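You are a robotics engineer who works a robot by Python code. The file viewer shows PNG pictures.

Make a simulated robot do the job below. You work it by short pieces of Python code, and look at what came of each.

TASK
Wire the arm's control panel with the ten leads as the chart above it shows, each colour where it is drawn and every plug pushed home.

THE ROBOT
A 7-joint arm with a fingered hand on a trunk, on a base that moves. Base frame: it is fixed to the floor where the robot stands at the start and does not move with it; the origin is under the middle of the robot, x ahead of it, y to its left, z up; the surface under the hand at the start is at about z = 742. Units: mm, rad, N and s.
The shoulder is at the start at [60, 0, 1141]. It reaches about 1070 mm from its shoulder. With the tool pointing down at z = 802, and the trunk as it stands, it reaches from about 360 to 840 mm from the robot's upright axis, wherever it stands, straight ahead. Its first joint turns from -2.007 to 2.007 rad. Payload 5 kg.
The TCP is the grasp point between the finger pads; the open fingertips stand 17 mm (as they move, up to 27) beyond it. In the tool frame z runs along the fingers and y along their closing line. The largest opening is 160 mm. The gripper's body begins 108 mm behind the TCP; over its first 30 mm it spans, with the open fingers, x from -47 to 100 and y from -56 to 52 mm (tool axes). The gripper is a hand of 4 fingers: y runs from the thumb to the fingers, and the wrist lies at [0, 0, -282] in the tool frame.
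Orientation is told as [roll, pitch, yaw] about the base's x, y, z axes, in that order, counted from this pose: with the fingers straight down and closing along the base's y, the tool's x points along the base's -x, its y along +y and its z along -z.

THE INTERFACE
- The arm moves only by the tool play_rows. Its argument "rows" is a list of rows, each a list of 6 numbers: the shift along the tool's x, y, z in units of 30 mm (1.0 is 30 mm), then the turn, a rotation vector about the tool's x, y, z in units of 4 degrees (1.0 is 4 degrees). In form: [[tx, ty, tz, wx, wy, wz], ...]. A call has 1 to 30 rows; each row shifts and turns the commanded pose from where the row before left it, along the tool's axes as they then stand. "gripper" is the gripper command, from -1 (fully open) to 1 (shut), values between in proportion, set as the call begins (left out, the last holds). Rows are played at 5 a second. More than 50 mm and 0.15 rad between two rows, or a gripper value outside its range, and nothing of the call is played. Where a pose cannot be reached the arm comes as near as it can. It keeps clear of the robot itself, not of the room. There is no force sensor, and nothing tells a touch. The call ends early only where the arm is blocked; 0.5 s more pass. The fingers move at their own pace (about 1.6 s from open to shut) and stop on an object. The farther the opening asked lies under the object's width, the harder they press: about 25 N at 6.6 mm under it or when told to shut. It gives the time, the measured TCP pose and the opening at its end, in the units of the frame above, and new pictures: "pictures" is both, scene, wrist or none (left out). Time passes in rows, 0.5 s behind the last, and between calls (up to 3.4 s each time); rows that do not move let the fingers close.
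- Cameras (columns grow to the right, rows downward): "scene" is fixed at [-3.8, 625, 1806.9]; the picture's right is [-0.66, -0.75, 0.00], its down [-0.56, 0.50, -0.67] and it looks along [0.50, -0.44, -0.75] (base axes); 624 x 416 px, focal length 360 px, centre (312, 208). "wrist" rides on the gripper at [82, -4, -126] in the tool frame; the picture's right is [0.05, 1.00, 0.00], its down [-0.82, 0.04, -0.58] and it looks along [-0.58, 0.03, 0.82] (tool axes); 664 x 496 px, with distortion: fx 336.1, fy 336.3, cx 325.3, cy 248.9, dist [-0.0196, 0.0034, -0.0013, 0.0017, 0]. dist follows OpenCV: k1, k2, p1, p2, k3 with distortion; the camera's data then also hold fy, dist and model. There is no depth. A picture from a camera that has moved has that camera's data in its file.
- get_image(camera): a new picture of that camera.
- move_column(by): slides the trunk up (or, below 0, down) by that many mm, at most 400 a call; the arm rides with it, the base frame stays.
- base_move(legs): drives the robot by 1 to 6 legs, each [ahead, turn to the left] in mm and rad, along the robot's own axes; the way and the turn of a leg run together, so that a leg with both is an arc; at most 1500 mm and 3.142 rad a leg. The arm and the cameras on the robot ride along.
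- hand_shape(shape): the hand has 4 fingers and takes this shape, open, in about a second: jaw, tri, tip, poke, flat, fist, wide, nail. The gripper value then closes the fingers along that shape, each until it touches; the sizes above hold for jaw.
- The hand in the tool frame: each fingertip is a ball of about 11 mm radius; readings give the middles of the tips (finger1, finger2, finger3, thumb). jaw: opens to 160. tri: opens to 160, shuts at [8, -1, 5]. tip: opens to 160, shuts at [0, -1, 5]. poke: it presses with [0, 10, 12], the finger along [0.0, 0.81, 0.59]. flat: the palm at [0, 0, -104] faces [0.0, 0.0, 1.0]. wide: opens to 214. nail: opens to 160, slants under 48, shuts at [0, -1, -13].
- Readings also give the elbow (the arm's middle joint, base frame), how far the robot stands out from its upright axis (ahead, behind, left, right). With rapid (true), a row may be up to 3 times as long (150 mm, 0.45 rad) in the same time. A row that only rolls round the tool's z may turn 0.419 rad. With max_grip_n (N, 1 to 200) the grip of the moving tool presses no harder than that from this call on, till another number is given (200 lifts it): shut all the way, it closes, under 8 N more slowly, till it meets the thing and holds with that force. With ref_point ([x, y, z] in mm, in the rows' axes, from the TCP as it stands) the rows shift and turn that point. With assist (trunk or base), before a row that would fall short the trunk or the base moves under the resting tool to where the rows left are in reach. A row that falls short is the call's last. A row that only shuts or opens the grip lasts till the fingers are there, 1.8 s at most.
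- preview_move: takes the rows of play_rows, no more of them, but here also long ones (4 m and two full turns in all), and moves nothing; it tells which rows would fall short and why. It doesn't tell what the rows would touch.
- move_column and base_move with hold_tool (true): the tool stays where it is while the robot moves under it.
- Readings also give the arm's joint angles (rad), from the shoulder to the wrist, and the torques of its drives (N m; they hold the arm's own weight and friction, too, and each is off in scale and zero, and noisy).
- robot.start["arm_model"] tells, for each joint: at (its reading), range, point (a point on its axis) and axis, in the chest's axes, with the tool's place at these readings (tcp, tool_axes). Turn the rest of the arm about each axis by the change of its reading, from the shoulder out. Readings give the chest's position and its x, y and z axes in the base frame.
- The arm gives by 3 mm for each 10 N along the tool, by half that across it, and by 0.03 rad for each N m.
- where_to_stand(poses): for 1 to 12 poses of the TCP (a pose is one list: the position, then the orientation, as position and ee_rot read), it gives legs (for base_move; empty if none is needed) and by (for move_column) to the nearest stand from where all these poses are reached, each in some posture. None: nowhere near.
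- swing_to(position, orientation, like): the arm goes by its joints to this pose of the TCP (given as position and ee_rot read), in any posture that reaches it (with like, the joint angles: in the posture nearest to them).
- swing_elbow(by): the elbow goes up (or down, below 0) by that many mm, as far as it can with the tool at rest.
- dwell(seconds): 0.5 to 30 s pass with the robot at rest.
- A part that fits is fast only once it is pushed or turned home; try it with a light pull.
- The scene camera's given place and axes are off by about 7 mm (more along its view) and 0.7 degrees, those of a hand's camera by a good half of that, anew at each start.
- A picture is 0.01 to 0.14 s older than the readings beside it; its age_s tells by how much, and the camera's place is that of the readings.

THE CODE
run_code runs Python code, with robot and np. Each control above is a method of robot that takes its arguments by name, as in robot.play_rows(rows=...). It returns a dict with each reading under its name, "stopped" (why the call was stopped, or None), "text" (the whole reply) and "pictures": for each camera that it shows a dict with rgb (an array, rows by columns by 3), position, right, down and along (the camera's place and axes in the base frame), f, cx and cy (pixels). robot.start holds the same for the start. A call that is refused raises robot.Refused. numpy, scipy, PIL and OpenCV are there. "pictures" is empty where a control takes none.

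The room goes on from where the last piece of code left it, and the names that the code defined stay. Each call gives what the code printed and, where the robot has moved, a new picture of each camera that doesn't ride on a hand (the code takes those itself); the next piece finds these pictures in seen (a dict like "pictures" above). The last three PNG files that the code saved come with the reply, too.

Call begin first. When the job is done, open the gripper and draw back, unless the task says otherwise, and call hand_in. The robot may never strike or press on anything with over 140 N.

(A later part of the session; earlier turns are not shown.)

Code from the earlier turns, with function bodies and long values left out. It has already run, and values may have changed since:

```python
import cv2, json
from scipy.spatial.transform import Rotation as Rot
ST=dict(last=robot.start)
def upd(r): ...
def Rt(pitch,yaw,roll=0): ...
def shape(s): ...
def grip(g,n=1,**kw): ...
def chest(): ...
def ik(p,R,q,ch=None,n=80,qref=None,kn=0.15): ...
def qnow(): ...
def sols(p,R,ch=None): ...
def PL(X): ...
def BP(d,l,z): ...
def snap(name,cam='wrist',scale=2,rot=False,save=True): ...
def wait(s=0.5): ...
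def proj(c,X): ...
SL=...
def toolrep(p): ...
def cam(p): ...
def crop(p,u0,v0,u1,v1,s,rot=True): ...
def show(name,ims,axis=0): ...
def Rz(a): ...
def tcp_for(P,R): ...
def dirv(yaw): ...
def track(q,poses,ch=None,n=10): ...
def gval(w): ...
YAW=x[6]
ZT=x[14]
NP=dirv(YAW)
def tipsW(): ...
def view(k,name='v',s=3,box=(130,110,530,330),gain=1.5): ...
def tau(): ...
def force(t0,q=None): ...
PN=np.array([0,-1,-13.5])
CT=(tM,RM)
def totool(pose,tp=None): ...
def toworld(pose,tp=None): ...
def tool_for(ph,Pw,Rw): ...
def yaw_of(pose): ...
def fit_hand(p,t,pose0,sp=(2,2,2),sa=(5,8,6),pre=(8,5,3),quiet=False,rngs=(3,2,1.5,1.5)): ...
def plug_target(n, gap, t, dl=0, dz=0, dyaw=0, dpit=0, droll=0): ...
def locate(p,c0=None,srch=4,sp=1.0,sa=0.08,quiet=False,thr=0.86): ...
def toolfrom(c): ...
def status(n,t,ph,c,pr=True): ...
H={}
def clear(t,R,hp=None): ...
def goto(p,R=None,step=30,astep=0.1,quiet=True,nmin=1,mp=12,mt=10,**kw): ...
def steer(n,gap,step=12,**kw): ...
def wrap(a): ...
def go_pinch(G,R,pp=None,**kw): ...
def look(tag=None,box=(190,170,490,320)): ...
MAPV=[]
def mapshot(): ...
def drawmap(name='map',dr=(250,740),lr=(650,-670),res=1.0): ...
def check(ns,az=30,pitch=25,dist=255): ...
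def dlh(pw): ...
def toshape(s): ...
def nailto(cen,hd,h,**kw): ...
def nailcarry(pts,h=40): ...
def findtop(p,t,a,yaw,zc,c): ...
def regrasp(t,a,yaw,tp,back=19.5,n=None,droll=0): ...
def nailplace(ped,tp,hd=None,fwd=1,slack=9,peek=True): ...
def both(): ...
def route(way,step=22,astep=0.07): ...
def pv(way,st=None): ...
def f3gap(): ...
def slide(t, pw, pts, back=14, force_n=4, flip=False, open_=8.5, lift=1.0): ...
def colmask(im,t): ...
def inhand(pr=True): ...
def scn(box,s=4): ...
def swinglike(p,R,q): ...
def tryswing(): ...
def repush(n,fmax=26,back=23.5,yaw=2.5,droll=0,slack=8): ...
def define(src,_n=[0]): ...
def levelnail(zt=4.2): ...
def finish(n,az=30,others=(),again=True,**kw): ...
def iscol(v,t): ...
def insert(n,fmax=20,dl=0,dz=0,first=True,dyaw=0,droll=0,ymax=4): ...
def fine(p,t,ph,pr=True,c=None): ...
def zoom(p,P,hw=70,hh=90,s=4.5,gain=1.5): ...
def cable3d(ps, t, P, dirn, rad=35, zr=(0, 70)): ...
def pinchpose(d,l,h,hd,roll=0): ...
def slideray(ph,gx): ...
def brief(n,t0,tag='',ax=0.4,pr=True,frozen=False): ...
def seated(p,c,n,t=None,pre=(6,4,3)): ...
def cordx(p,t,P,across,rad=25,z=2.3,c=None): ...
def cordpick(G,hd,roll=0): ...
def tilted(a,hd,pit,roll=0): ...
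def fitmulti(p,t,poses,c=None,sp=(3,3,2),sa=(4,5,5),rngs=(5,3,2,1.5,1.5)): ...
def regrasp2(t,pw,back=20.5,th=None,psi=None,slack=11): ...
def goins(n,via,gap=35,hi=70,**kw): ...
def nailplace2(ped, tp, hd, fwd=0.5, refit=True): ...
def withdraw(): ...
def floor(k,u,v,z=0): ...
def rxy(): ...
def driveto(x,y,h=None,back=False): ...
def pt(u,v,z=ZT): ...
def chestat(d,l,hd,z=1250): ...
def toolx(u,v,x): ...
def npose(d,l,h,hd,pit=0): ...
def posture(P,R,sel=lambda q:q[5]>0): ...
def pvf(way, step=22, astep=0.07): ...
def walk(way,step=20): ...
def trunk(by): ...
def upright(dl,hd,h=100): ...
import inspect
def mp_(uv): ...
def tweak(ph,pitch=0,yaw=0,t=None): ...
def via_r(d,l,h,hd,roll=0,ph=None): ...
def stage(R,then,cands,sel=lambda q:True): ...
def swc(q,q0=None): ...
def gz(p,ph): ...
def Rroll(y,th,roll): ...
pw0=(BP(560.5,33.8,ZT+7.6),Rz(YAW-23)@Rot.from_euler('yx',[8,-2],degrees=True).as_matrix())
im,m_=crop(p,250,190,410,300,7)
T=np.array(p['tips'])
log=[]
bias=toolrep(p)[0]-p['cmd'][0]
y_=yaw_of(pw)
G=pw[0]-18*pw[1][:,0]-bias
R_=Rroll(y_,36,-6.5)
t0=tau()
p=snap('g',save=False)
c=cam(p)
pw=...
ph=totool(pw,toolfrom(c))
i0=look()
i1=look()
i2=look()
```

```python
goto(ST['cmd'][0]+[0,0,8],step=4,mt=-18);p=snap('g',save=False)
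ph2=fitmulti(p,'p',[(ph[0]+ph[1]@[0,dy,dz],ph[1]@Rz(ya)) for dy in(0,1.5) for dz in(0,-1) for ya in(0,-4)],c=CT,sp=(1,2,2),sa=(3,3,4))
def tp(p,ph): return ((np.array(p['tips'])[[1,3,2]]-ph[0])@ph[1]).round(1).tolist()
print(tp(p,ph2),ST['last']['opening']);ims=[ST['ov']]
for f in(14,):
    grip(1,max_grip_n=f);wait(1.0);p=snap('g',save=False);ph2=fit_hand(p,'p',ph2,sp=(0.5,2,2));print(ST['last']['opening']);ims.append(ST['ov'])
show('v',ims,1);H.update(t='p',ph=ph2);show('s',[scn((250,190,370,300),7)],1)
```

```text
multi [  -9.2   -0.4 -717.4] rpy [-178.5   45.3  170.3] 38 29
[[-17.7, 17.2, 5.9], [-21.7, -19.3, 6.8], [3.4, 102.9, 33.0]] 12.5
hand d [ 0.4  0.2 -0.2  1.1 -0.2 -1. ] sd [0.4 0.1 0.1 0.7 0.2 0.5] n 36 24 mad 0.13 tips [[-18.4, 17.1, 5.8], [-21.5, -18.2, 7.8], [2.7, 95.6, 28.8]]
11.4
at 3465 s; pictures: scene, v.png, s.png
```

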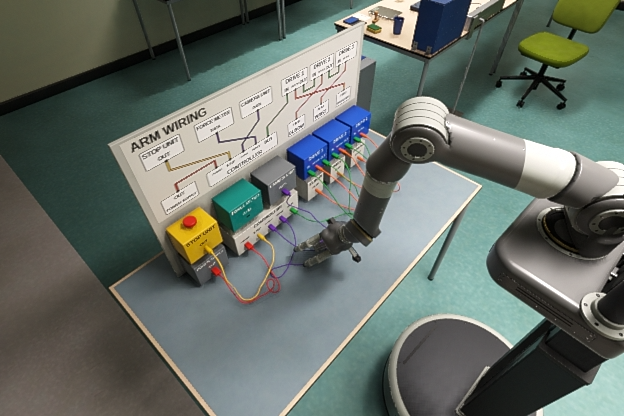

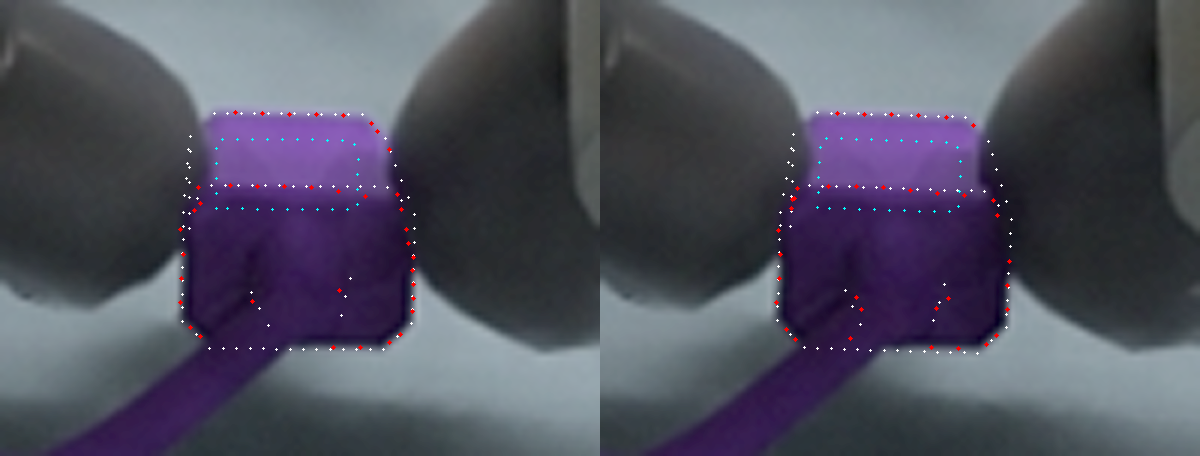

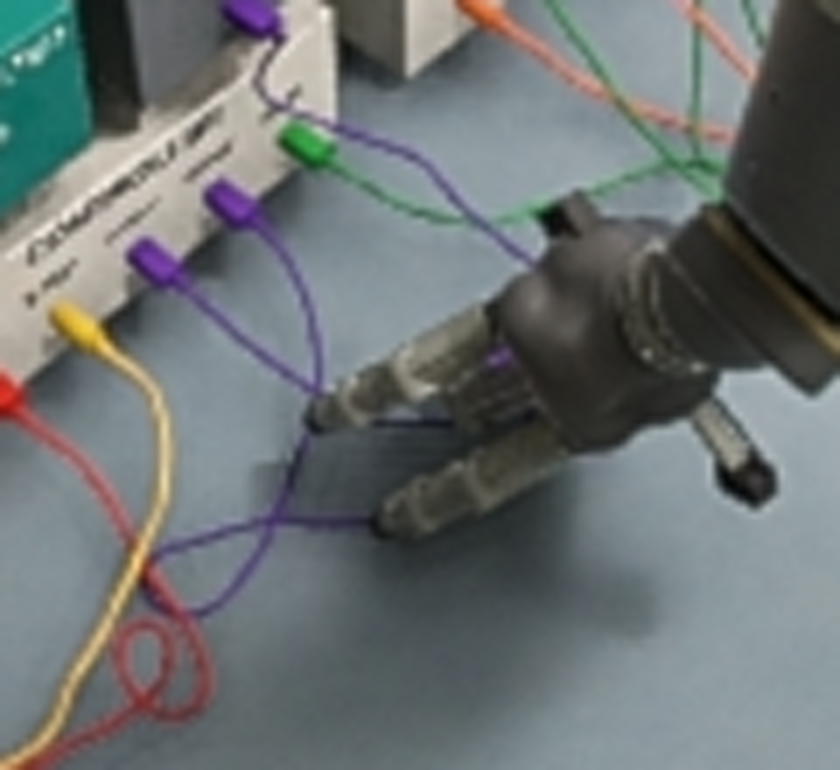

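```python
H['ph']=fine(p,'p',ph2,pr=2)
w=toworld(H['ph'],ST['cmd']);print(PL(w[0]),wrap(yaw_of(w)-YAW))
goto(ST['cmd'][0]+[0,0,35],step=8,mt=-10)
walk([via_r(550,85,105,-4),via_r(548,160,155,-2)],step=12)
p=snap('g',save=False);H['ph']=fit_hand(p,'p',H['ph'],sp=(0.5,2,2));print(ST['last']['opening']);i0=ST['ov']
if ST['last']['opening']>9:
    walk([via_r(590,200,180,0)],step=12);p=snap('g',save=False);H['ph']=fine(p,'p',H['ph'],pr=2);H['c']=locate(p,quiet=True);status('force_d','p',H['ph'],H['c']);print(ST['last']['opening'],ST['nloc'])
both()
```

```text
fine 19.9 43 31 (5, 0) dyaw 0.0 tip shift [ 0.6  0.  -0.1] tips [[-19.0, 17.2, 5.9], [-22.1, -18.1, 8.1]]
fine 19.2 42 30 (5, 2) dyaw 0.0 tip shift [ 0.9 -0.  -0.1] tips [[-19.3, 17.2, 5.9], [-22.3, -18.1, 8.2]]
[562.49  34.42 763.98] -3.7966641231870426
0 [-0.8   1.07 -0.17  1.99  0.87 -0.71 -1.3 ] [ 233.  113. 1437.]
1 [-0.96  0.98 -0.23  1.94  1.09 -0.56 -1.53] [ 185.  141. 1469.]
Traceback (most recent call last):
  File "code385", line 5, in <module>
    p=snap('g',save=False);H['ph']=fit_hand(p,'p',H['ph'],sp=(0.5,2,2));print(ST['last']['opening']);i0=ST['ov']
                                   ~~~~~~~~^^^^^^^^^^^^^^^^^^^^^^^^^^^^
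  File "code54", line 76, in fit_hand
    T=np.array(p['tips']);pose,x,info=refine(p,t,pose0,(tM,RM),[(T[1],11.3),(T[3],13.3)],sp,sa,rngs,pre)
                                      ~~~~~~^^^^^^^^^^^^^^^^^^^^^^^^^^^^^^^^^^^^^^^^^^^^^^^^^^^^^^^^^^^^
  File "code54", line 73, in refine
    x,info=track_edges(p['rgb'],c,D,mk,np.zeros(6),list(sp)+sa,xs,rngs,balls)
           ~~~~~~~~~~~^^^^^^^^^^^^^^^^^^^^^^^^^^^^^^^^^^^^^^^^^^^^^^^^^^^^^^^
ValueError: matmul: Input operand 1 has a mismatch in its core dimension 0, with gufunc signature (n?,k),(k,m?)->(n?,m?) (size 3 is different from 0)
at 3470 s; pictures: scene
```

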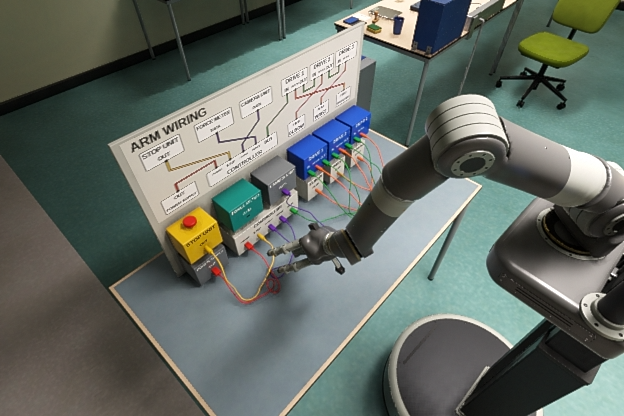

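```python
print(ST['last']['opening']);show('v',[view('g',None,1,(0,0,664,496),1.3)],1)
goto(BP(470,150,ZT+210),Rt(-5,YAW+5));print(qnow());shape('wide');MAPV.clear();mapshot();drawmap(dr=(380,720),lr=(380,-120),res=1/3)
```

```text
0.0
[-1.04  1.02 -0.72  1.58  0.51  1.12 -2.03]
at 3474 s; pictures: scene, v.png, map.png
```

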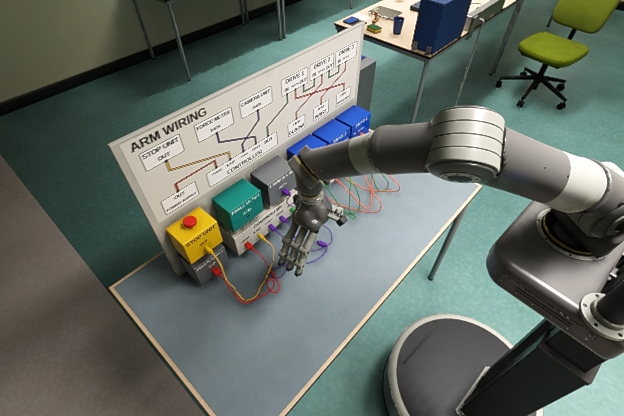

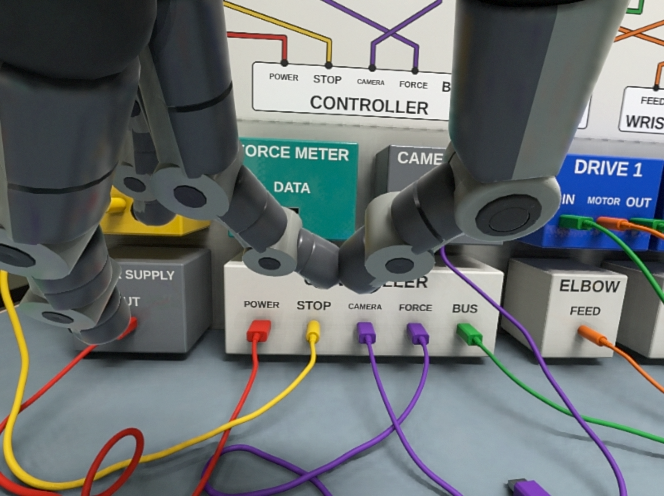

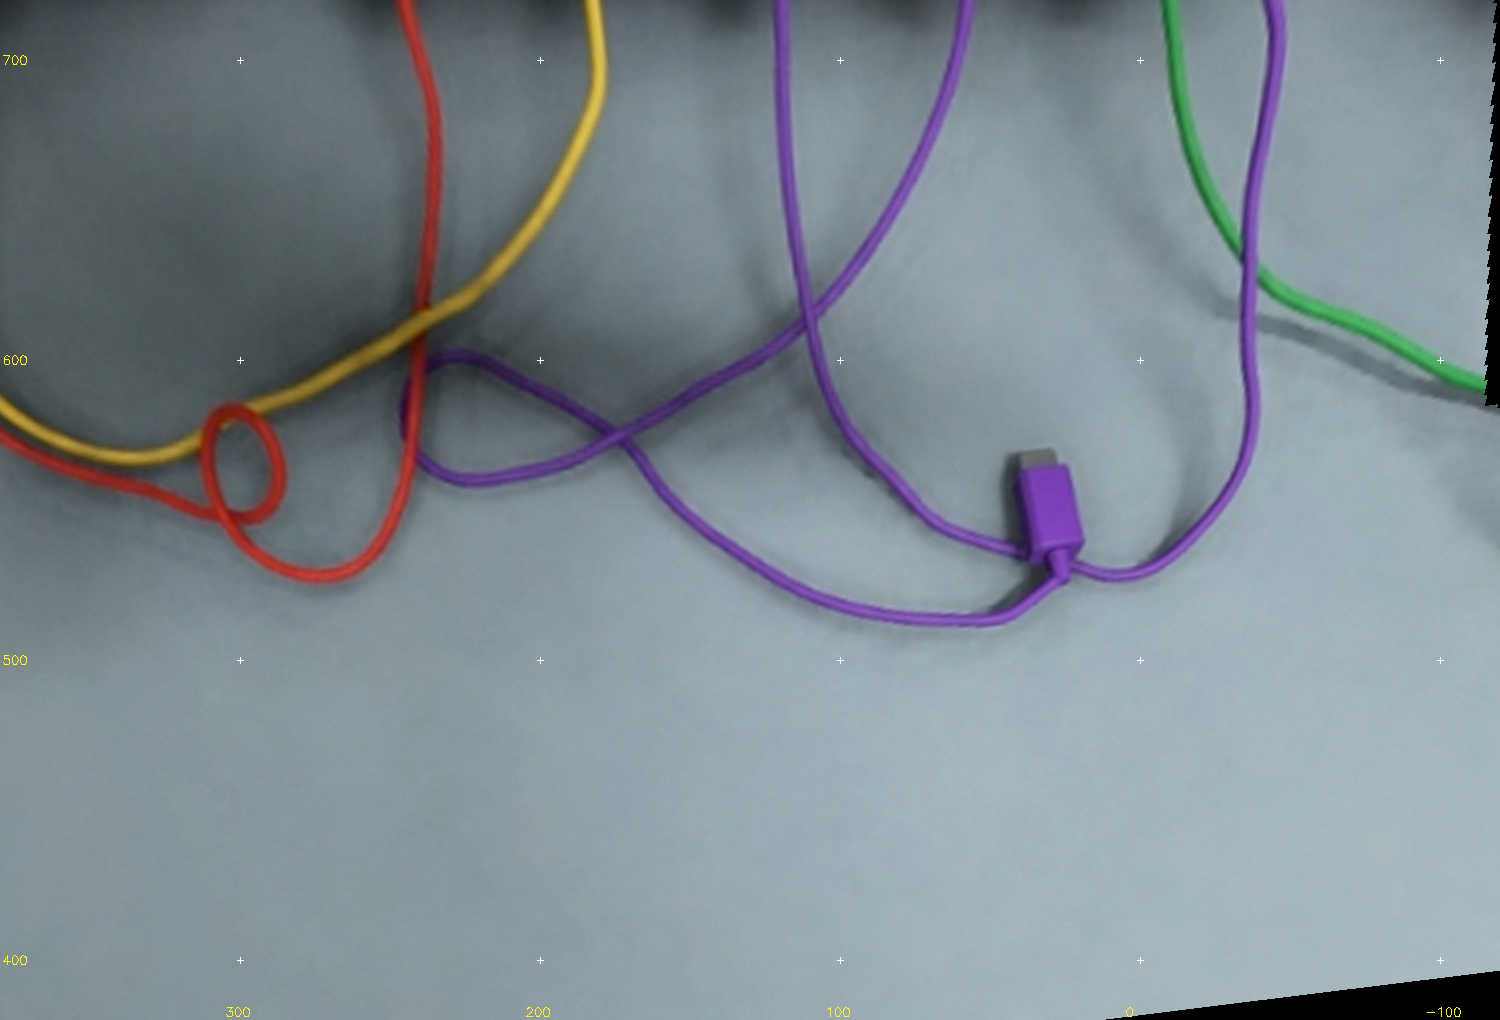

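```python
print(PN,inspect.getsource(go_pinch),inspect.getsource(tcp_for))
shape('nail');grip(gval(26),max_grip_n=200);tn=np.array(ST['last']['fingertips']);print(tn)
y_=YAW+10;G=BP(545,28,ZT+14)
for th in(30,38):
  for roll in(0,2):
    R=Rroll(y_,th,roll);T=G-R@PN;print(th,roll,[(PL(T+R@x)-[0,0,ZT]).round(1).tolist() for x in tn])
R_=Rroll(y_,36,0)
for q0 in sols(G+[0,0,60]-R_@PN,R_): print(q0.round(2))
print(qnow())
```

```text
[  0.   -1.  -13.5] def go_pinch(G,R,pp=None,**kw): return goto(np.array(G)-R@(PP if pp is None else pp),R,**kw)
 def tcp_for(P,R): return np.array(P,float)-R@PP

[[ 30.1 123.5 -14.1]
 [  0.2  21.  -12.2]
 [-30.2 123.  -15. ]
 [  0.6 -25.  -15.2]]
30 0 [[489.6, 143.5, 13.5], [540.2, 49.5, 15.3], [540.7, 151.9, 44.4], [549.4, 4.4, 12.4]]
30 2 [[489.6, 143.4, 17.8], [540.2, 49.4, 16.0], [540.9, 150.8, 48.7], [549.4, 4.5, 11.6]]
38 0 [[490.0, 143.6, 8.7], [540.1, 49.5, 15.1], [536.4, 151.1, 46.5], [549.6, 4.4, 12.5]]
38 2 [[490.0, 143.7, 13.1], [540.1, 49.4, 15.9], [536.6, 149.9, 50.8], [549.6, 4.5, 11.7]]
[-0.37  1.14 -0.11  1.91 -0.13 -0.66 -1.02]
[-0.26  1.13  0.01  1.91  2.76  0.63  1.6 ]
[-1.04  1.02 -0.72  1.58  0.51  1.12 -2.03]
at 3477 s; pictures: scene
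```

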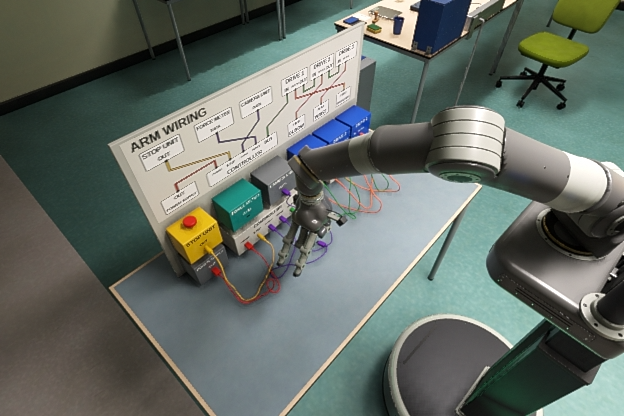

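```python
R_=Rroll(y_,30,0.5);goto(BP(400,90,ZT+200));P_=BP(440,30,ZT+150)
qs=[q for q in sols(P_,R_) if q[5]<0 and abs(q[4])<1.5];q=qs[0];print(q.round(2),swc(q),qnow());assert swc(q)[0]>120 and swc(q)[1]>90
swinglike(P_,R_,q)
go_pinch(G+[0,0,60]-10*dirv(y_),R_,PN);go_pinch(G+[0,0,28],R_,PN,step=14,mt=0);p=snap('g',save=False);c=cam(p)
cands=[(BP(560+dx,31+dy,ZT+7),Rz(y_+ya)@Rot.from_euler('y',-pi,degrees=True).as_matrix()) for dx in(0,4) for dy in(-2,2) for ya in(0,-6,5) for pi in(0,-9)]
pw=fitmulti(p,'p',cands,c=c,sp=(3,3,2),sa=(4,6,6));print(qnow())
show('v',[ST['ov'],view('g',None,2,(190,102,490,330),1.4)],1)
```

```text
[-0.41  0.82 -0.09  2.29 -0.13 -0.61 -1.03] [262. 111.] [-1.07  0.89 -0.7   1.91  0.62  0.91 -2.13]
swung [-0.41  0.82 -0.09  2.3  -0.12 -0.62 -1.04]
multi [557.5  34.    8.8] rpy [ 0.6 -9.2  8.4] 66 46
[-0.31  1.19 -0.05  1.81 -0.27 -0.49 -1.01]
at 3485 s; pictures: scene, v.png
```

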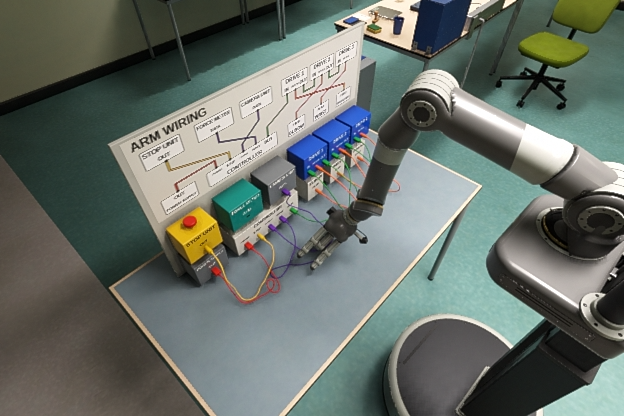

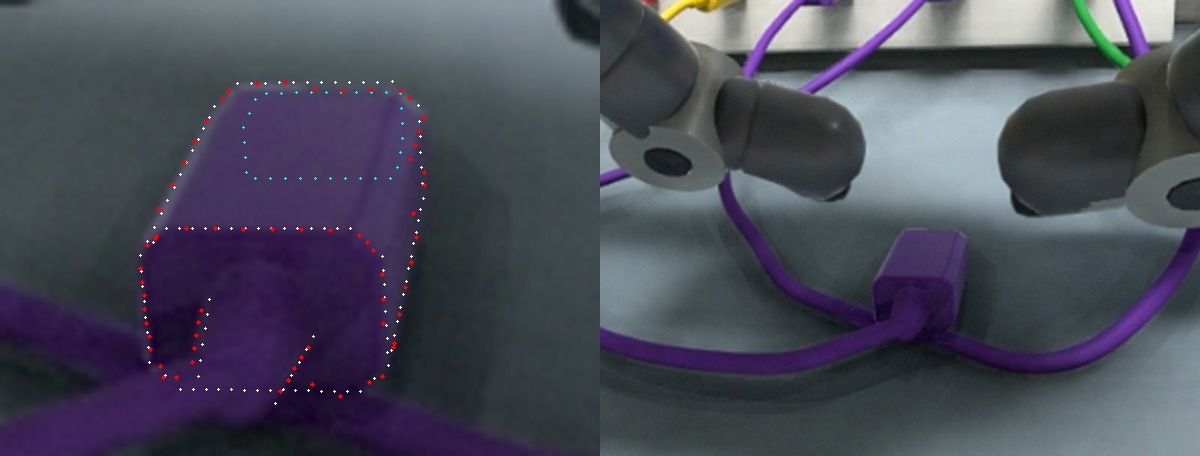

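```python
define('''
def leanpick(pw,back,th=30,roll=0.5,f=6):
    y_=yaw_of(pw);R=Rroll(y_,th,roll);p=PICS['g'];bias=toolrep(p)[0]-p['cmd'][0];G=pw[0]-back*pw[1][:,0]-bias;G[2]=ZT
    go_pinch(G+[0,0,22],R,PN,step=8,mt=-8);t0=tau();log=[]
    for h in(16,14,12.5,11,9.5):
        go_pinch(G+[0,0,h],R,PN,step=4,mt=-16);F=force(t0)[2];log.append((h,round(float(F),1),(tipsW()[[0,1,3],2]-ZT).round(1).tolist()))
        if F>5: break
    print(log);i0=look();ph=totool(pw,toolfrom(cam(PICS['g'])));print(tp(PICS['g'],ph))
    grip(1,max_grip_n=f);i1=look();print(ST['last']['opening']);goto(ST['cmd'][0]+[0,0,22],step=6,mt=-20);i2=look();print(ST['last']['opening']);show('pl',[i0,i1,i2],1);return ph
''')
grip(gval(24.5));ph=leanpick(pw,13)
```

```text
[(16, 4.0, [16.9, 18.7, 15.0]), (14, 7.9, [16.4, 18.5, 15.0])]
[[-14.4, 24.6, 7.5], [-11.2, -21.8, 4.9], [-1.0, 125.3, 39.1]]
12.2
10.6
at 3490 s; pictures: scene, pl.png
```

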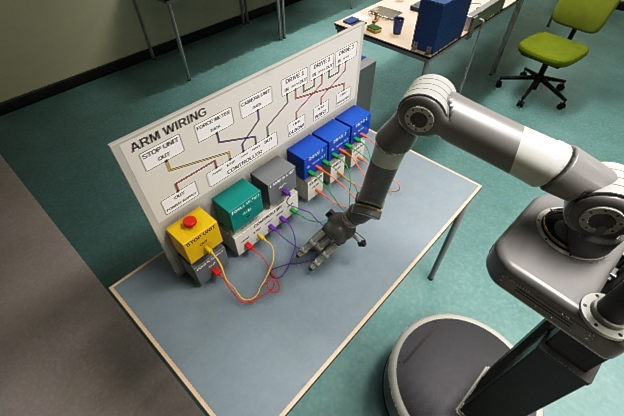

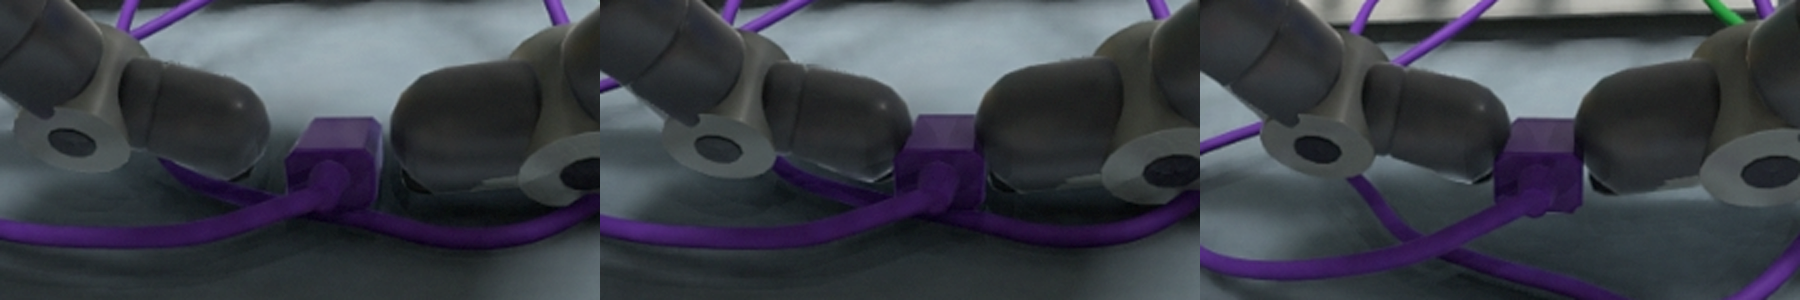

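```python
p=snap('g',save=False)
ph2=fitmulti(p,'p',[(ph[0]+ph[1]@[0,dy,dz],ph[1]@Rz(ya)) for dy in(0,1.5,-1.5) for dz in(0,-1,1) for ya in(0,4)],c=CT,sp=(1,2,2),sa=(3,3,4));print(tp(p,ph2));ims=[ST['ov']]
for k in range(3):
    wait(3);p=snap('g',save=False);ph2=fit_hand(p,'p',ph2,sp=(0.3,2,2));print(ST['last']['opening'])
ims.append(ST['ov']);show('v',ims,1)
```

```text
multi [  -6.    -3.5 -739.9] rpy [174.5  39.1 178.2] 46 36
[[-12.0, 17.5, 7.3], [-12.8, -18.4, 7.4], [11.7, 111.3, 24.0]]
hand d [ 0.1  0.  -0.   0.1 -0.  -0. ] sd [0.3 0.  0.1 0.5 0.1 0.3] n 49 37 mad 0.17 tips [[-12.1, 17.5, 7.2], [-12.9, -18.4, 7.4], [9.3, 113.1, 25.9]]
10.6
hand d [ 0.1  0.  -0.  -0.  -0.   0. ] sd [0.3 0.  0.1 0.5 0.1 0.3] n 47 37 mad 0.17 tips [[-12.2, 17.5, 7.3], [-13.0, -18.4, 7.4], [9.2, 113.1, 26.0]]
10.6
hand d [ 0.1  0.  -0.   0.  -0.   0. ] sd [0.3 0.  0.1 0.5 0.1 0.3] n 49 38 mad 0.19 tips [[-12.3, 17.5, 7.3], [-13.1, -18.4, 7.5], [9.1, 113.1, 26.0]]
10.6
at 3499 s; pictures: scene, v.png
```

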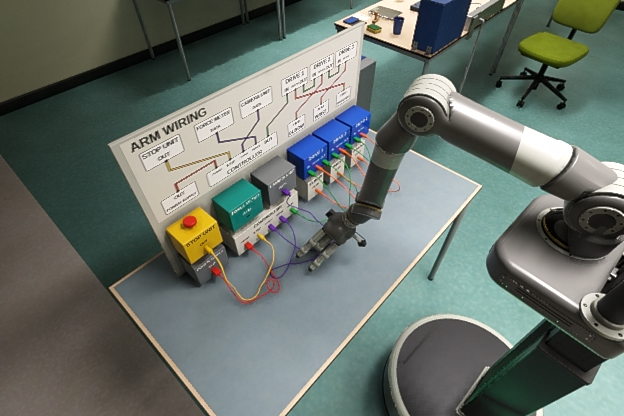

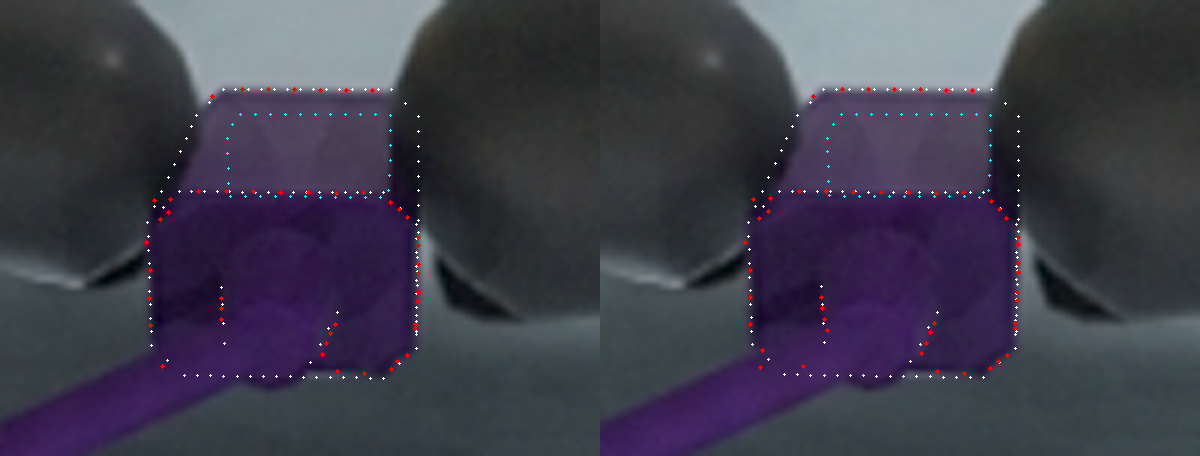

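```python
way=[tool_for(ph2,BP(d,l,ZT+h),Rz(YAW+hd)@Rot.from_euler('y',5,degrees=True).as_matrix()) for d,l,h,hd in[(520,45,30,0),(480,60,26,-12)]];print(pvf(way))
for w in way: goto(*w,step=10,astep=0.06,mt=-8)
ims=[]
for f in(6,10,14,20):
    grip(1,max_grip_n=f);wait(2.0);p=snap('g',save=False);print(f,ST['last']['opening'],end=' ')
    if ST['last']['opening']<5: break
    ph2=fit_hand(p,'p',ph2,sp=(0.3,2,2));ims.append(cv2.resize(ST['ov'],(420,320),interpolation=cv2.INTER_AREA))
show('v',ims,1)
```

```text
every row is in reach
6 11.0 hand d [-0.1  0.2 -0.1  0.3 -0.1  0.1] sd [0.3 0.  0.1 0.5 0.2 0.3] n 44 35 mad 0.17 tips [[-14.0, 15.9, 7.8], [-13.1, -18.6, 7.6], [9.9, 112.7, 23.3]]
10 10.5 hand d [-0.1 -0.  -0.1 -0.3 -0.1  0.1] sd [0.3 0.  0.1 0.5 0.2 0.3] n 47 38 mad 0.21 tips [[-13.9, 15.9, 8.0], [-13.0, -18.7, 7.6], [13.5, 106.2, 21.9]]
14 10.3 hand d [-0.1 -0.1 -0.  -0.5 -0.1 -0.1] sd [0.2 0.  0.1 0.5 0.2 0.3] n 47 38 mad 0.17 tips [[-13.8, 15.9, 8.1], [-12.9, -18.6, 7.5], [15.9, 99.0, 19.1]]
20 10.1 hand d [-0.   0.1  0.  -0.2 -0.   0.4] sd [0.3 0.  0.1 0.5 0.2 0.3] n 44 35 mad 0.14 tips [[-13.7, 15.7, 8.2], [-13.4, -17.9, 7.3], [17.2, 97.3, 18.8]]
at 3512 s; pictures: scene, v.png
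```

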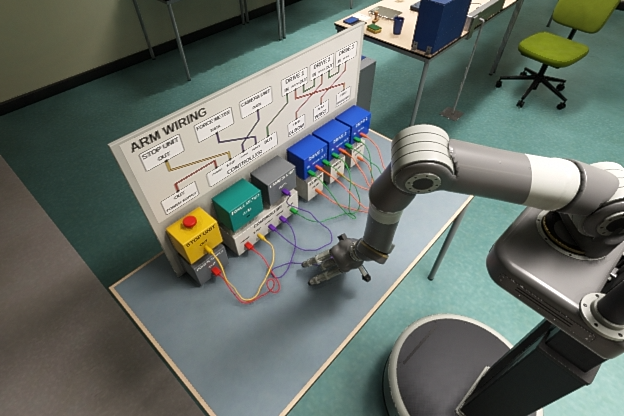

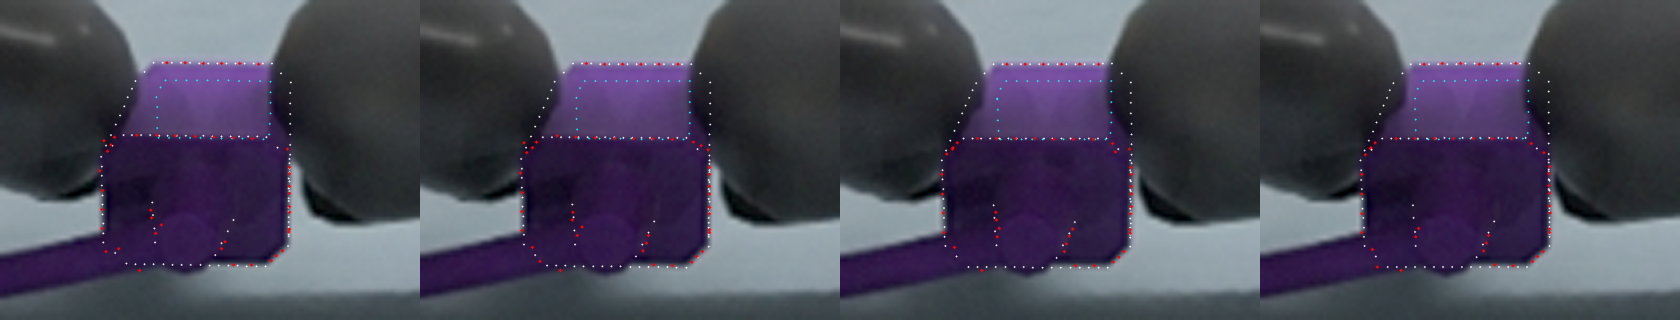

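```python
clear_old=clear
define('''
def clear(t,R,hp=None):
    P,r=handpts() if hp is None else hp;W=t+P@R.T;Q=np.c_[W@NP,W@LP,W[:,2]]
    tab=boxd(Q,[258,-665,600],[965,640,ZT])-r
    pan=np.minimum.reduce([boxd(Q,[D0,a,c],[830,b,e]) for a,b,c,e in FACES]+[boxd(Q,[770,-466,700],[830,436,984]),boxd(Q,[808,-492,700],[830,462,1306]),boxd(Q,[826,370,700],[848,414,1306]),boxd(Q,[745,345,980],[800,400,1012])])-r
    return pan.min(),tab.min(),int(pan.argmin()),int(tab.argmin())
''')
H.update(t='p',ph=fine(p,'p',ph2,pr=2))
for g in(35,18,9,0,-5,-9): print(g,np.round(clear(*tool_for(H['ph'],*plug_target('force_d',g,'p',dyaw=1.0))),1))
goto(ST['cmd'][0]+[0,0,35],step=10,mt=-10)
way=[via_r(495,110,110,-6),via_r(530,175,160,-2),via_r(590,200,180,0)];tr=track(qnow(),way+[tool_for(H['ph'],*plug_target('force_d',-15,'p'))]);print(tr[:2],np.round(tr[2],2))
walk(way,step=14);p=snap('g',save=False);print(ST['last']['opening'])
if ST['last']['opening']>5:
    H['ph']=fine(p,'p',H['ph'],pr=2);H['c']=locate(p,quiet=True);status('force_d','p',H['ph'],H['c']);print(ST['nloc'])
both()
```

```text
fine 25.5 45 37 (-5, 2) dyaw -0.1 tip shift [ 0.1 -0.  -0. ] tips [[-13.8, 15.7, 8.2], [-13.5, -17.9, 7.3]]
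fine 24.8 44 36 (5, 0) dyaw 5.7 tip shift [-0.8  3.5  0.2] tips [[-11.6, 14.5, 7.7], [-14.6, -19.0, 7.5]]
35 [ 20.7 147.2   1.    0. ]
18 [  6.  147.2   1.    0. ]
9 [  1.2 147.2   1.    0. ]
0 [  0.9 147.2   1.    0. ]
-5 [  0.9 147.2   1.    0. ]
-9 [ -1.6 147.2  12.    0. ]
(np.float64(0.5273143629945993), np.float64(0.007737464414696701)) [[-0.83  1.14 -0.25  2.02  0.55 -0.56 -0.95]
 [-0.94  1.06 -0.29  2.04  0.58 -0.57 -1.  ]
 [-1.02  0.98 -0.36  1.93  0.57 -0.35 -1.15]
 [-0.98  1.01 -0.39  1.75  0.5  -0.18 -1.23]
 [-0.8   1.23 -0.42  1.24  0.39  0.12 -1.33]]
0 [-0.94  1.06 -0.3   2.04  0.58 -0.56 -1.  ] [ 200.  139. 1447.]
1 [-1.03  0.99 -0.37  1.92  0.58 -0.34 -1.16] [ 170.  152. 1472.]
2 [-0.98  1.01 -0.39  1.75  0.5  -0.18 -1.23] [ 188.  141. 1462.]
10.1
fine 27.8 48 40 (0, 0) dyaw -0.9 tip shift [ 0.5 -0.6 -0.1] tips [[-14.6, 16.0, 8.4], [-13.7, -17.6, 7.5]]
fine 27.8 48 40 (0, 2) dyaw -0.9 tip shift [ 0.6 -0.6 -0.1] tips [[-14.7, 16.0, 8.4], [-13.8, -17.7, 7.5]]
tip rel socket (in,left,up) [-123.32   -3.66    9.3 ] roll,pitch,yaw [-0.   0.2 -1. ]
60
at 3518 s; pictures: scene, v.png
```

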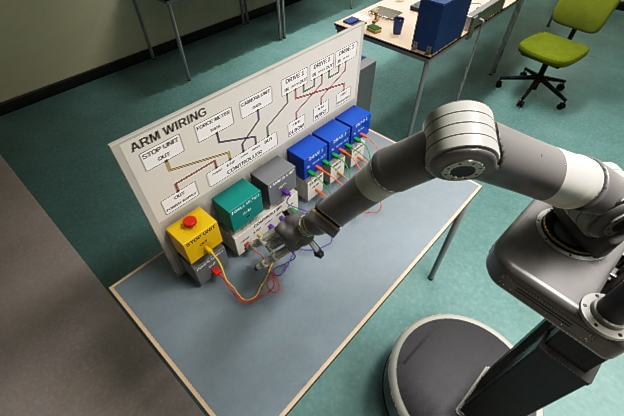

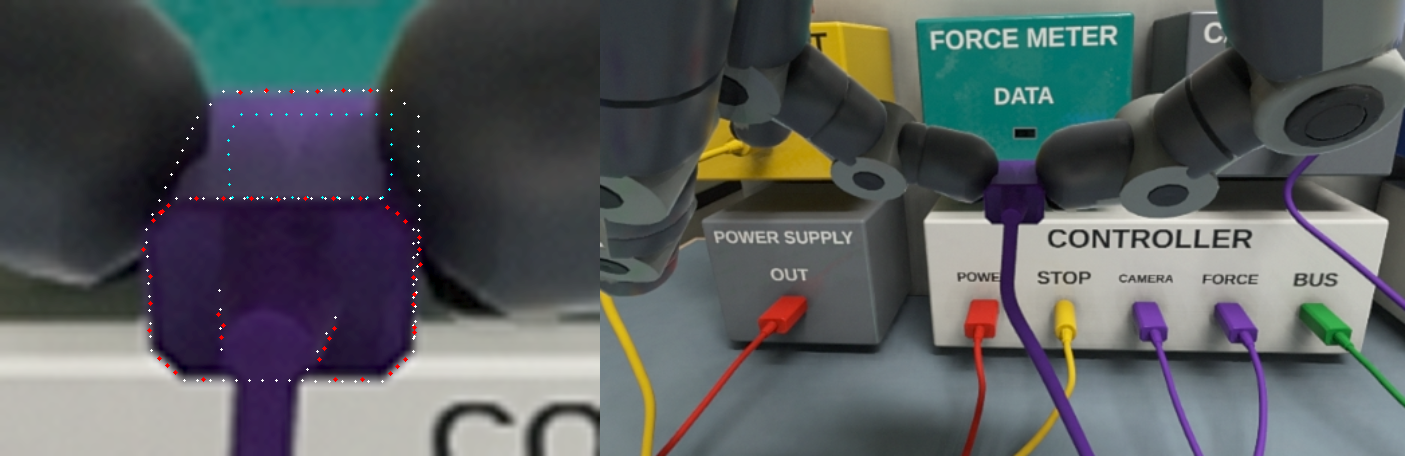

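```python
c0,C0=chest();ends=[tool_for(H['ph'],*plug_target('force_d',g,'p')) for g in(35,-15)]
for dzs in([-60,-120,-180,-240],[50,100,150]):
    q=qnow()
    for dz in dzs:
        ch=(c0+[0,0,dz],C0)
        for k in range(6): q,e=ik(*ST['cmd'],q,(c0+[0,0,dz-(dzs[0])*(5-k)/6],C0),n=12)
        tr=track(q,ends,ch);print(dz,round(e,1),q.round(2),None if not tr else (round(tr[0],2),round(tr[1],2),tr[2][1].round(2),tr[2][2].round(2)))
```

```text
-60 0.0 [-1.03  0.89 -0.46  1.79  0.47 -0.08 -1.27] (np.float64(0.86), np.float64(0.01), array([-0.87,  1.02, -0.42,  1.5 ,  0.39,  0.07, -1.34]), array([-0.8 ,  1.11, -0.43,  1.3 ,  0.36,  0.19, -1.38]))
-120 0.0 [-1.1   0.79 -0.55  1.82  0.44  0.03 -1.31] (np.float64(0.84), np.float64(0.07), array([-0.91,  0.92, -0.48,  1.53,  0.38,  0.17, -1.39]), array([-0.83,  1.01, -0.47,  1.33,  0.34,  0.28, -1.42]))
-180 0.0 [-1.17  0.7  -0.66  1.82  0.39  0.16 -1.34] (np.float64(0.84), np.float64(0.2), array([-0.96,  0.84, -0.55,  1.53,  0.35,  0.28, -1.43]), array([-0.87,  0.93, -0.53,  1.33,  0.33,  0.38, -1.47]))
-240 0.0 [-1.26  0.63 -0.77  1.79  0.31  0.3  -1.36] (np.float64(0.79), np.float64(0.33), array([-1.01,  0.77, -0.63,  1.51,  0.32,  0.41, -1.47]), array([-0.9 ,  0.87, -0.6 ,  1.31,  0.31,  0.5 , -1.51]))
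50 0.0 [-0.95  1.12 -0.36  1.69  0.52 -0.24 -1.19] (np.float64(0.97), np.float64(0.01), array([-0.83,  1.24, -0.36,  1.38,  0.42, -0.06, -1.27]), array([-0.77,  1.33, -0.39,  1.17,  0.39,  0.08, -1.31]))
100 0.0 [-0.93  1.23 -0.33  1.62  0.54 -0.29 -1.17] (np.float64(1.04), np.float64(0.01), array([-0.82,  1.35, -0.36,  1.3 ,  0.45, -0.09, -1.25]), array([-0.76,  1.44, -0.4 ,  1.08,  0.41,  0.06, -1.29]))
150 0.0 [-0.92  1.35 -0.32  1.52  0.56 -0.32 -1.15] (np.float64(0.92), np.float64(0.01), array([-0.81,  1.47, -0.36,  1.19,  0.48, -0.1 , -1.24]), array([-0.76,  1.57, -0.43,  0.95,  0.45,  0.07, -1.27]))
at 3518 s; pictures: none, as the robot has not moved
```

```python
trunk(-190)
w=[tool_for(H['ph'],*plug_target('force_d',g,'p',dz=dz,dyaw=1.0)) for g,dz in((70,4),(35,0),(-16,0))];print(pvf(w))
goto(*w[0],step=14,astep=0.06);goto(*w[1],step=12,mp=5);wait()
p=snap('g',save=False);H['ph']=fine(p,'p',H['ph'],pr=3);H['c']=locate(p,quiet=True);status('force_d','p',H['ph'],H['c']);print(ST['nloc'],qnow(),ST['last']['opening'],tp(p,H['ph']))
t_,R_=toolfrom(H['c']);print('finger3',PL(t_+R_@np.array(p['tips'][2])).round(1));both()
```

```text
trunk None [ 0.4 -2.7  0.7] [-1.19  0.69 -0.68  1.82  0.38  0.18 -1.35] [-86.8, -126.3, 1099.3]
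every row is in reach
fine 27.8 44 39 (-2.5, -2) dyaw 0.8 tip shift [-2.6  0.2  0.3] tips [[-11.8, 16.0, 7.9], [-11.4, -17.7, 6.8]]
fine 25.6 41 36 (5, 0) dyaw 1.9 tip shift [-2.5  1.   0.3] tips [[-11.6, 15.7, 7.8], [-11.9, -17.9, 7.1]]
fine 25.1 39 35 (5, -2) dyaw 1.8 tip shift [-2.6  0.9  0.3] tips [[-11.6, 15.7, 7.8], [-11.8, -17.9, 7.0]]
tip rel socket (in,left,up) [-37.56   0.53  -0.38] roll,pitch,yaw [-0.1 -0.5  1.8]
53 [-0.93  0.82 -0.52  1.54  0.33  0.27 -1.44] 10.1 [[-11.8, 16.0, 7.9], [-11.4, -17.7, 6.8], [18.7, 97.6, 19.3]]
finger3 [692.1 300.1 930.3]
at 3524 s; pictures: scene, v.png
```

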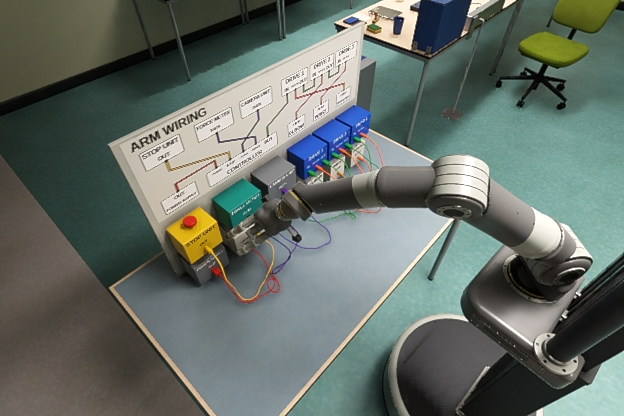

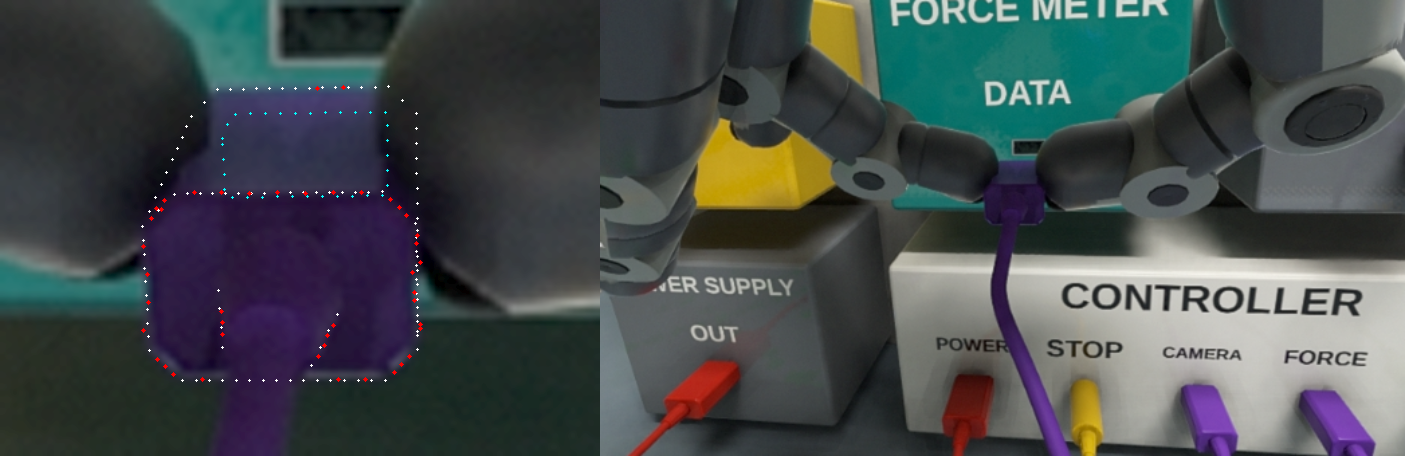

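```python
define(inspect.getsource(steer).replace('mp=0','mp=-2'))
grip(1,max_grip_n=25);wait(1);p=snap('g',save=False);H['ph']=slideray(fit_hand(p,'p',slideray(H['ph'],-13.2),sp=(0.2,1,1),sa=(1,1,0.7),pre=None),-13.2);print(tp(p,H['ph']))
r_=insert('force_d',fmax=13,dyaw=0.8,ymax=0);print(r_,ST['lag'])
p=snap('g',save=False);both();print(tp(p,H['ph']))
```

```text
hand d [-0.2  0.1 -0.2 -0.  -0.4  0.2] sd [0.2 0.1 0.1 0.6 0.2 0.6] n 40 35 mad 0.28 tips [[-12.8, 15.6, 8.6], [-13.0, -17.9, 7.5], [17.7, 97.2, 19.8]]
[[-13.1, 15.6, 8.7], [-13.3, -17.9, 7.6], [17.4, 97.2, 19.9]]
s tip [-8.7 -0.5 -0.4] py [0.3 0.5] F 0 lag -1.0 gx -13.2 f3 -5 n 53
4 tip [-1.9 -0.4  0.1] py [0.1 0.7] F 1 lag -0.2 gx -13.2 f3 -12 n 51
5 tip [-0.5 -0.2  0.7] py [-0.   0.6] F -2 lag -0.8 gx -13.2 f3 -14 n 51
6 tip [-0.4 -0.2  0.4] py [-0.1  0.6] F -1 lag -0.6 gx -13.2 f3 -14 n 51
7 tip [0.5 0.1 0.3] py [0.  0.6] F -2 lag -1.7 gx -13.2 f3 -15 n 51
8 tip [1.8 0.1 2.7] py [3.9 0.3] F -6 lag -2.5 gx -12.6 f3 -16 n 51
9 tip [3.1 0.1 0.5] py [0.8 0.3] F -10 lag -3.6 gx -13.1 f3 -17 n 51
10 tip [3.8 0.  0.4] py [0.7 0.1] F -12 lag -5.2 gx -13.3 f3 -18 n 51
11 tip [ 7.1 -0.5  0.7] py [ 1.  -0.4] F -8 lag -3.6 gx -12.7 f3 -22 n 49
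12 tip [ 7.5 -0.5  0.6] py [ 1.  -0.5] F -13 lag -5.6 gx -13.0 f3 -22 n 48
13 tip [ 7.6 -0.4  0.5] py [ 0.4 -0.5] F -16 lag -7.5 gx -12.8 f3 -23 n 48
7.617114186497942 -6.46790429763066
[[-12.9, 16.2, 7.8], [-12.7, -17.4, 8.0], [16.6, 98.5, 15.3]]
at 3535 s; pictures: scene, v.png
```

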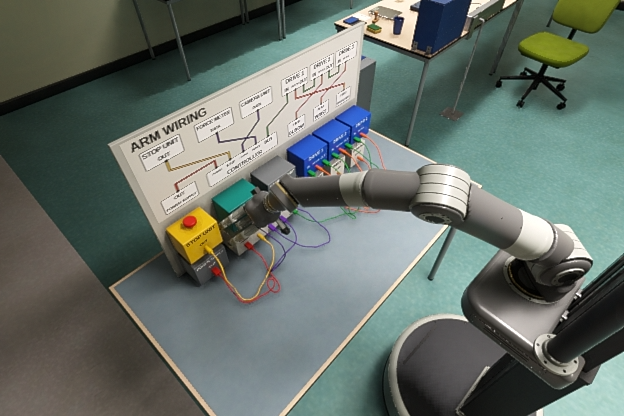

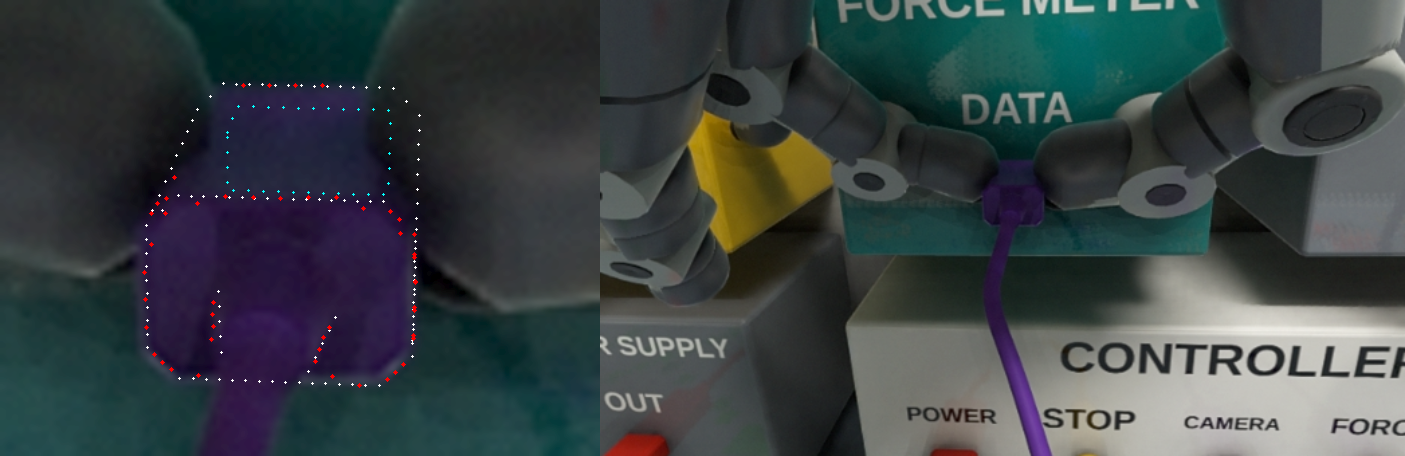

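```python
goto(ST['cmd'][0]+BP(ST['lag']+0.5,0,0),mp=-25);grip(gval(16.5+7),max_grip_n=200);R=ST['cmd'][1]
goto(ST['cmd'][0]-22*NP+[0,0,8],mp=-25,step=12);goto(ST['cmd'][0]-R[:,2]*45,mp=-25);goto(ST['cmd'][0]+BP(-40,0,10),mp=-5)
i0=look();show('s',[view('g',None,1,(0,0,664,496),1.3)],1)
repush('force_d',yaw=3.0)
```

```text
force_d op 12.9 push (N,mm) [(4, 0.2), (9, 0.5), (11, 0.9), (14, 1.6), (19, 2.1), (19, 2.4), (23, 2.6), (26, 2.9)] f3 7
at 3559 s; pictures: scene, s.png, rp.png
```

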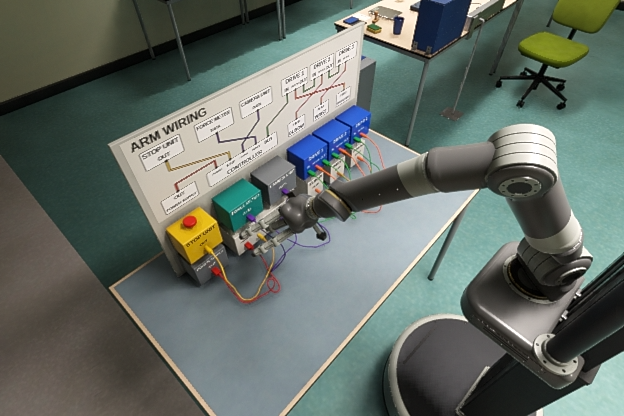

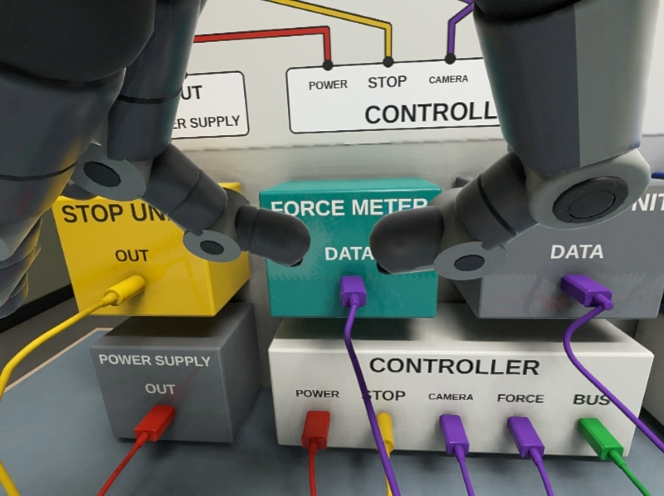

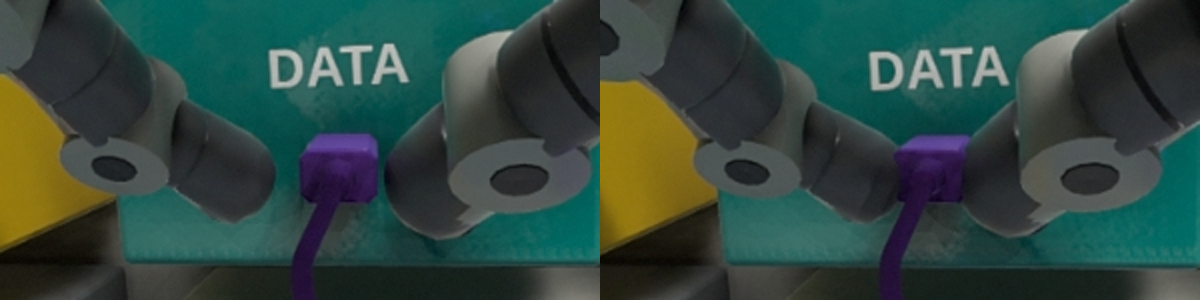

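```python
print(SL)
clear=clear_old
goto(ST['cmd'][0]+BP(-110,0,60),mp=0);upd(robot.swing_elbow(by=150));print(qnow())
check(['force_d','cam_d'],az=0,pitch=15);shutil.copy('v.png','v1.png') if 'shutil' in globals() else None;print(qnow())
```

```text
{'stop': (370, 912), 'ps': (370, 789), 'force_d': (200, 912), 'cam_d': (40, 912), 'c_pow': (230, 789), 'c_stop': (175, 789), 'c_cam': (120, 789), 'c_force': (65, 789), 'c_bus': (10, 789), 'd1in': (-90, 912), 'd1m': (-130, 912), 'd1out': (-170, 912), 'd2in': (-225, 912), 'd2m': (-265, 912), 'd2out': (-305, 912), 'd3in': (-360, 912), 'd3m': (-400, 912), 'elbow': (-130, 789), 'wrist': (-265, 789), 'shoulder': (-400, 789)}
[-1.41  0.26 -0.74  2.13 -1.28  0.18  0.12]
force_d seated d [-0.3  0.3  0.1 -0.3 -0.3  0.4] sd 0.2 47 33
cam_d seated d [-0.7  0.1 -0.   0.3 -1.7  0.9] sd 0.2 48 41
[-0.49  0.7  -0.08  1.17 -0.38  1.21 -1.52]
at 3566 s; pictures: scene, v.png
```

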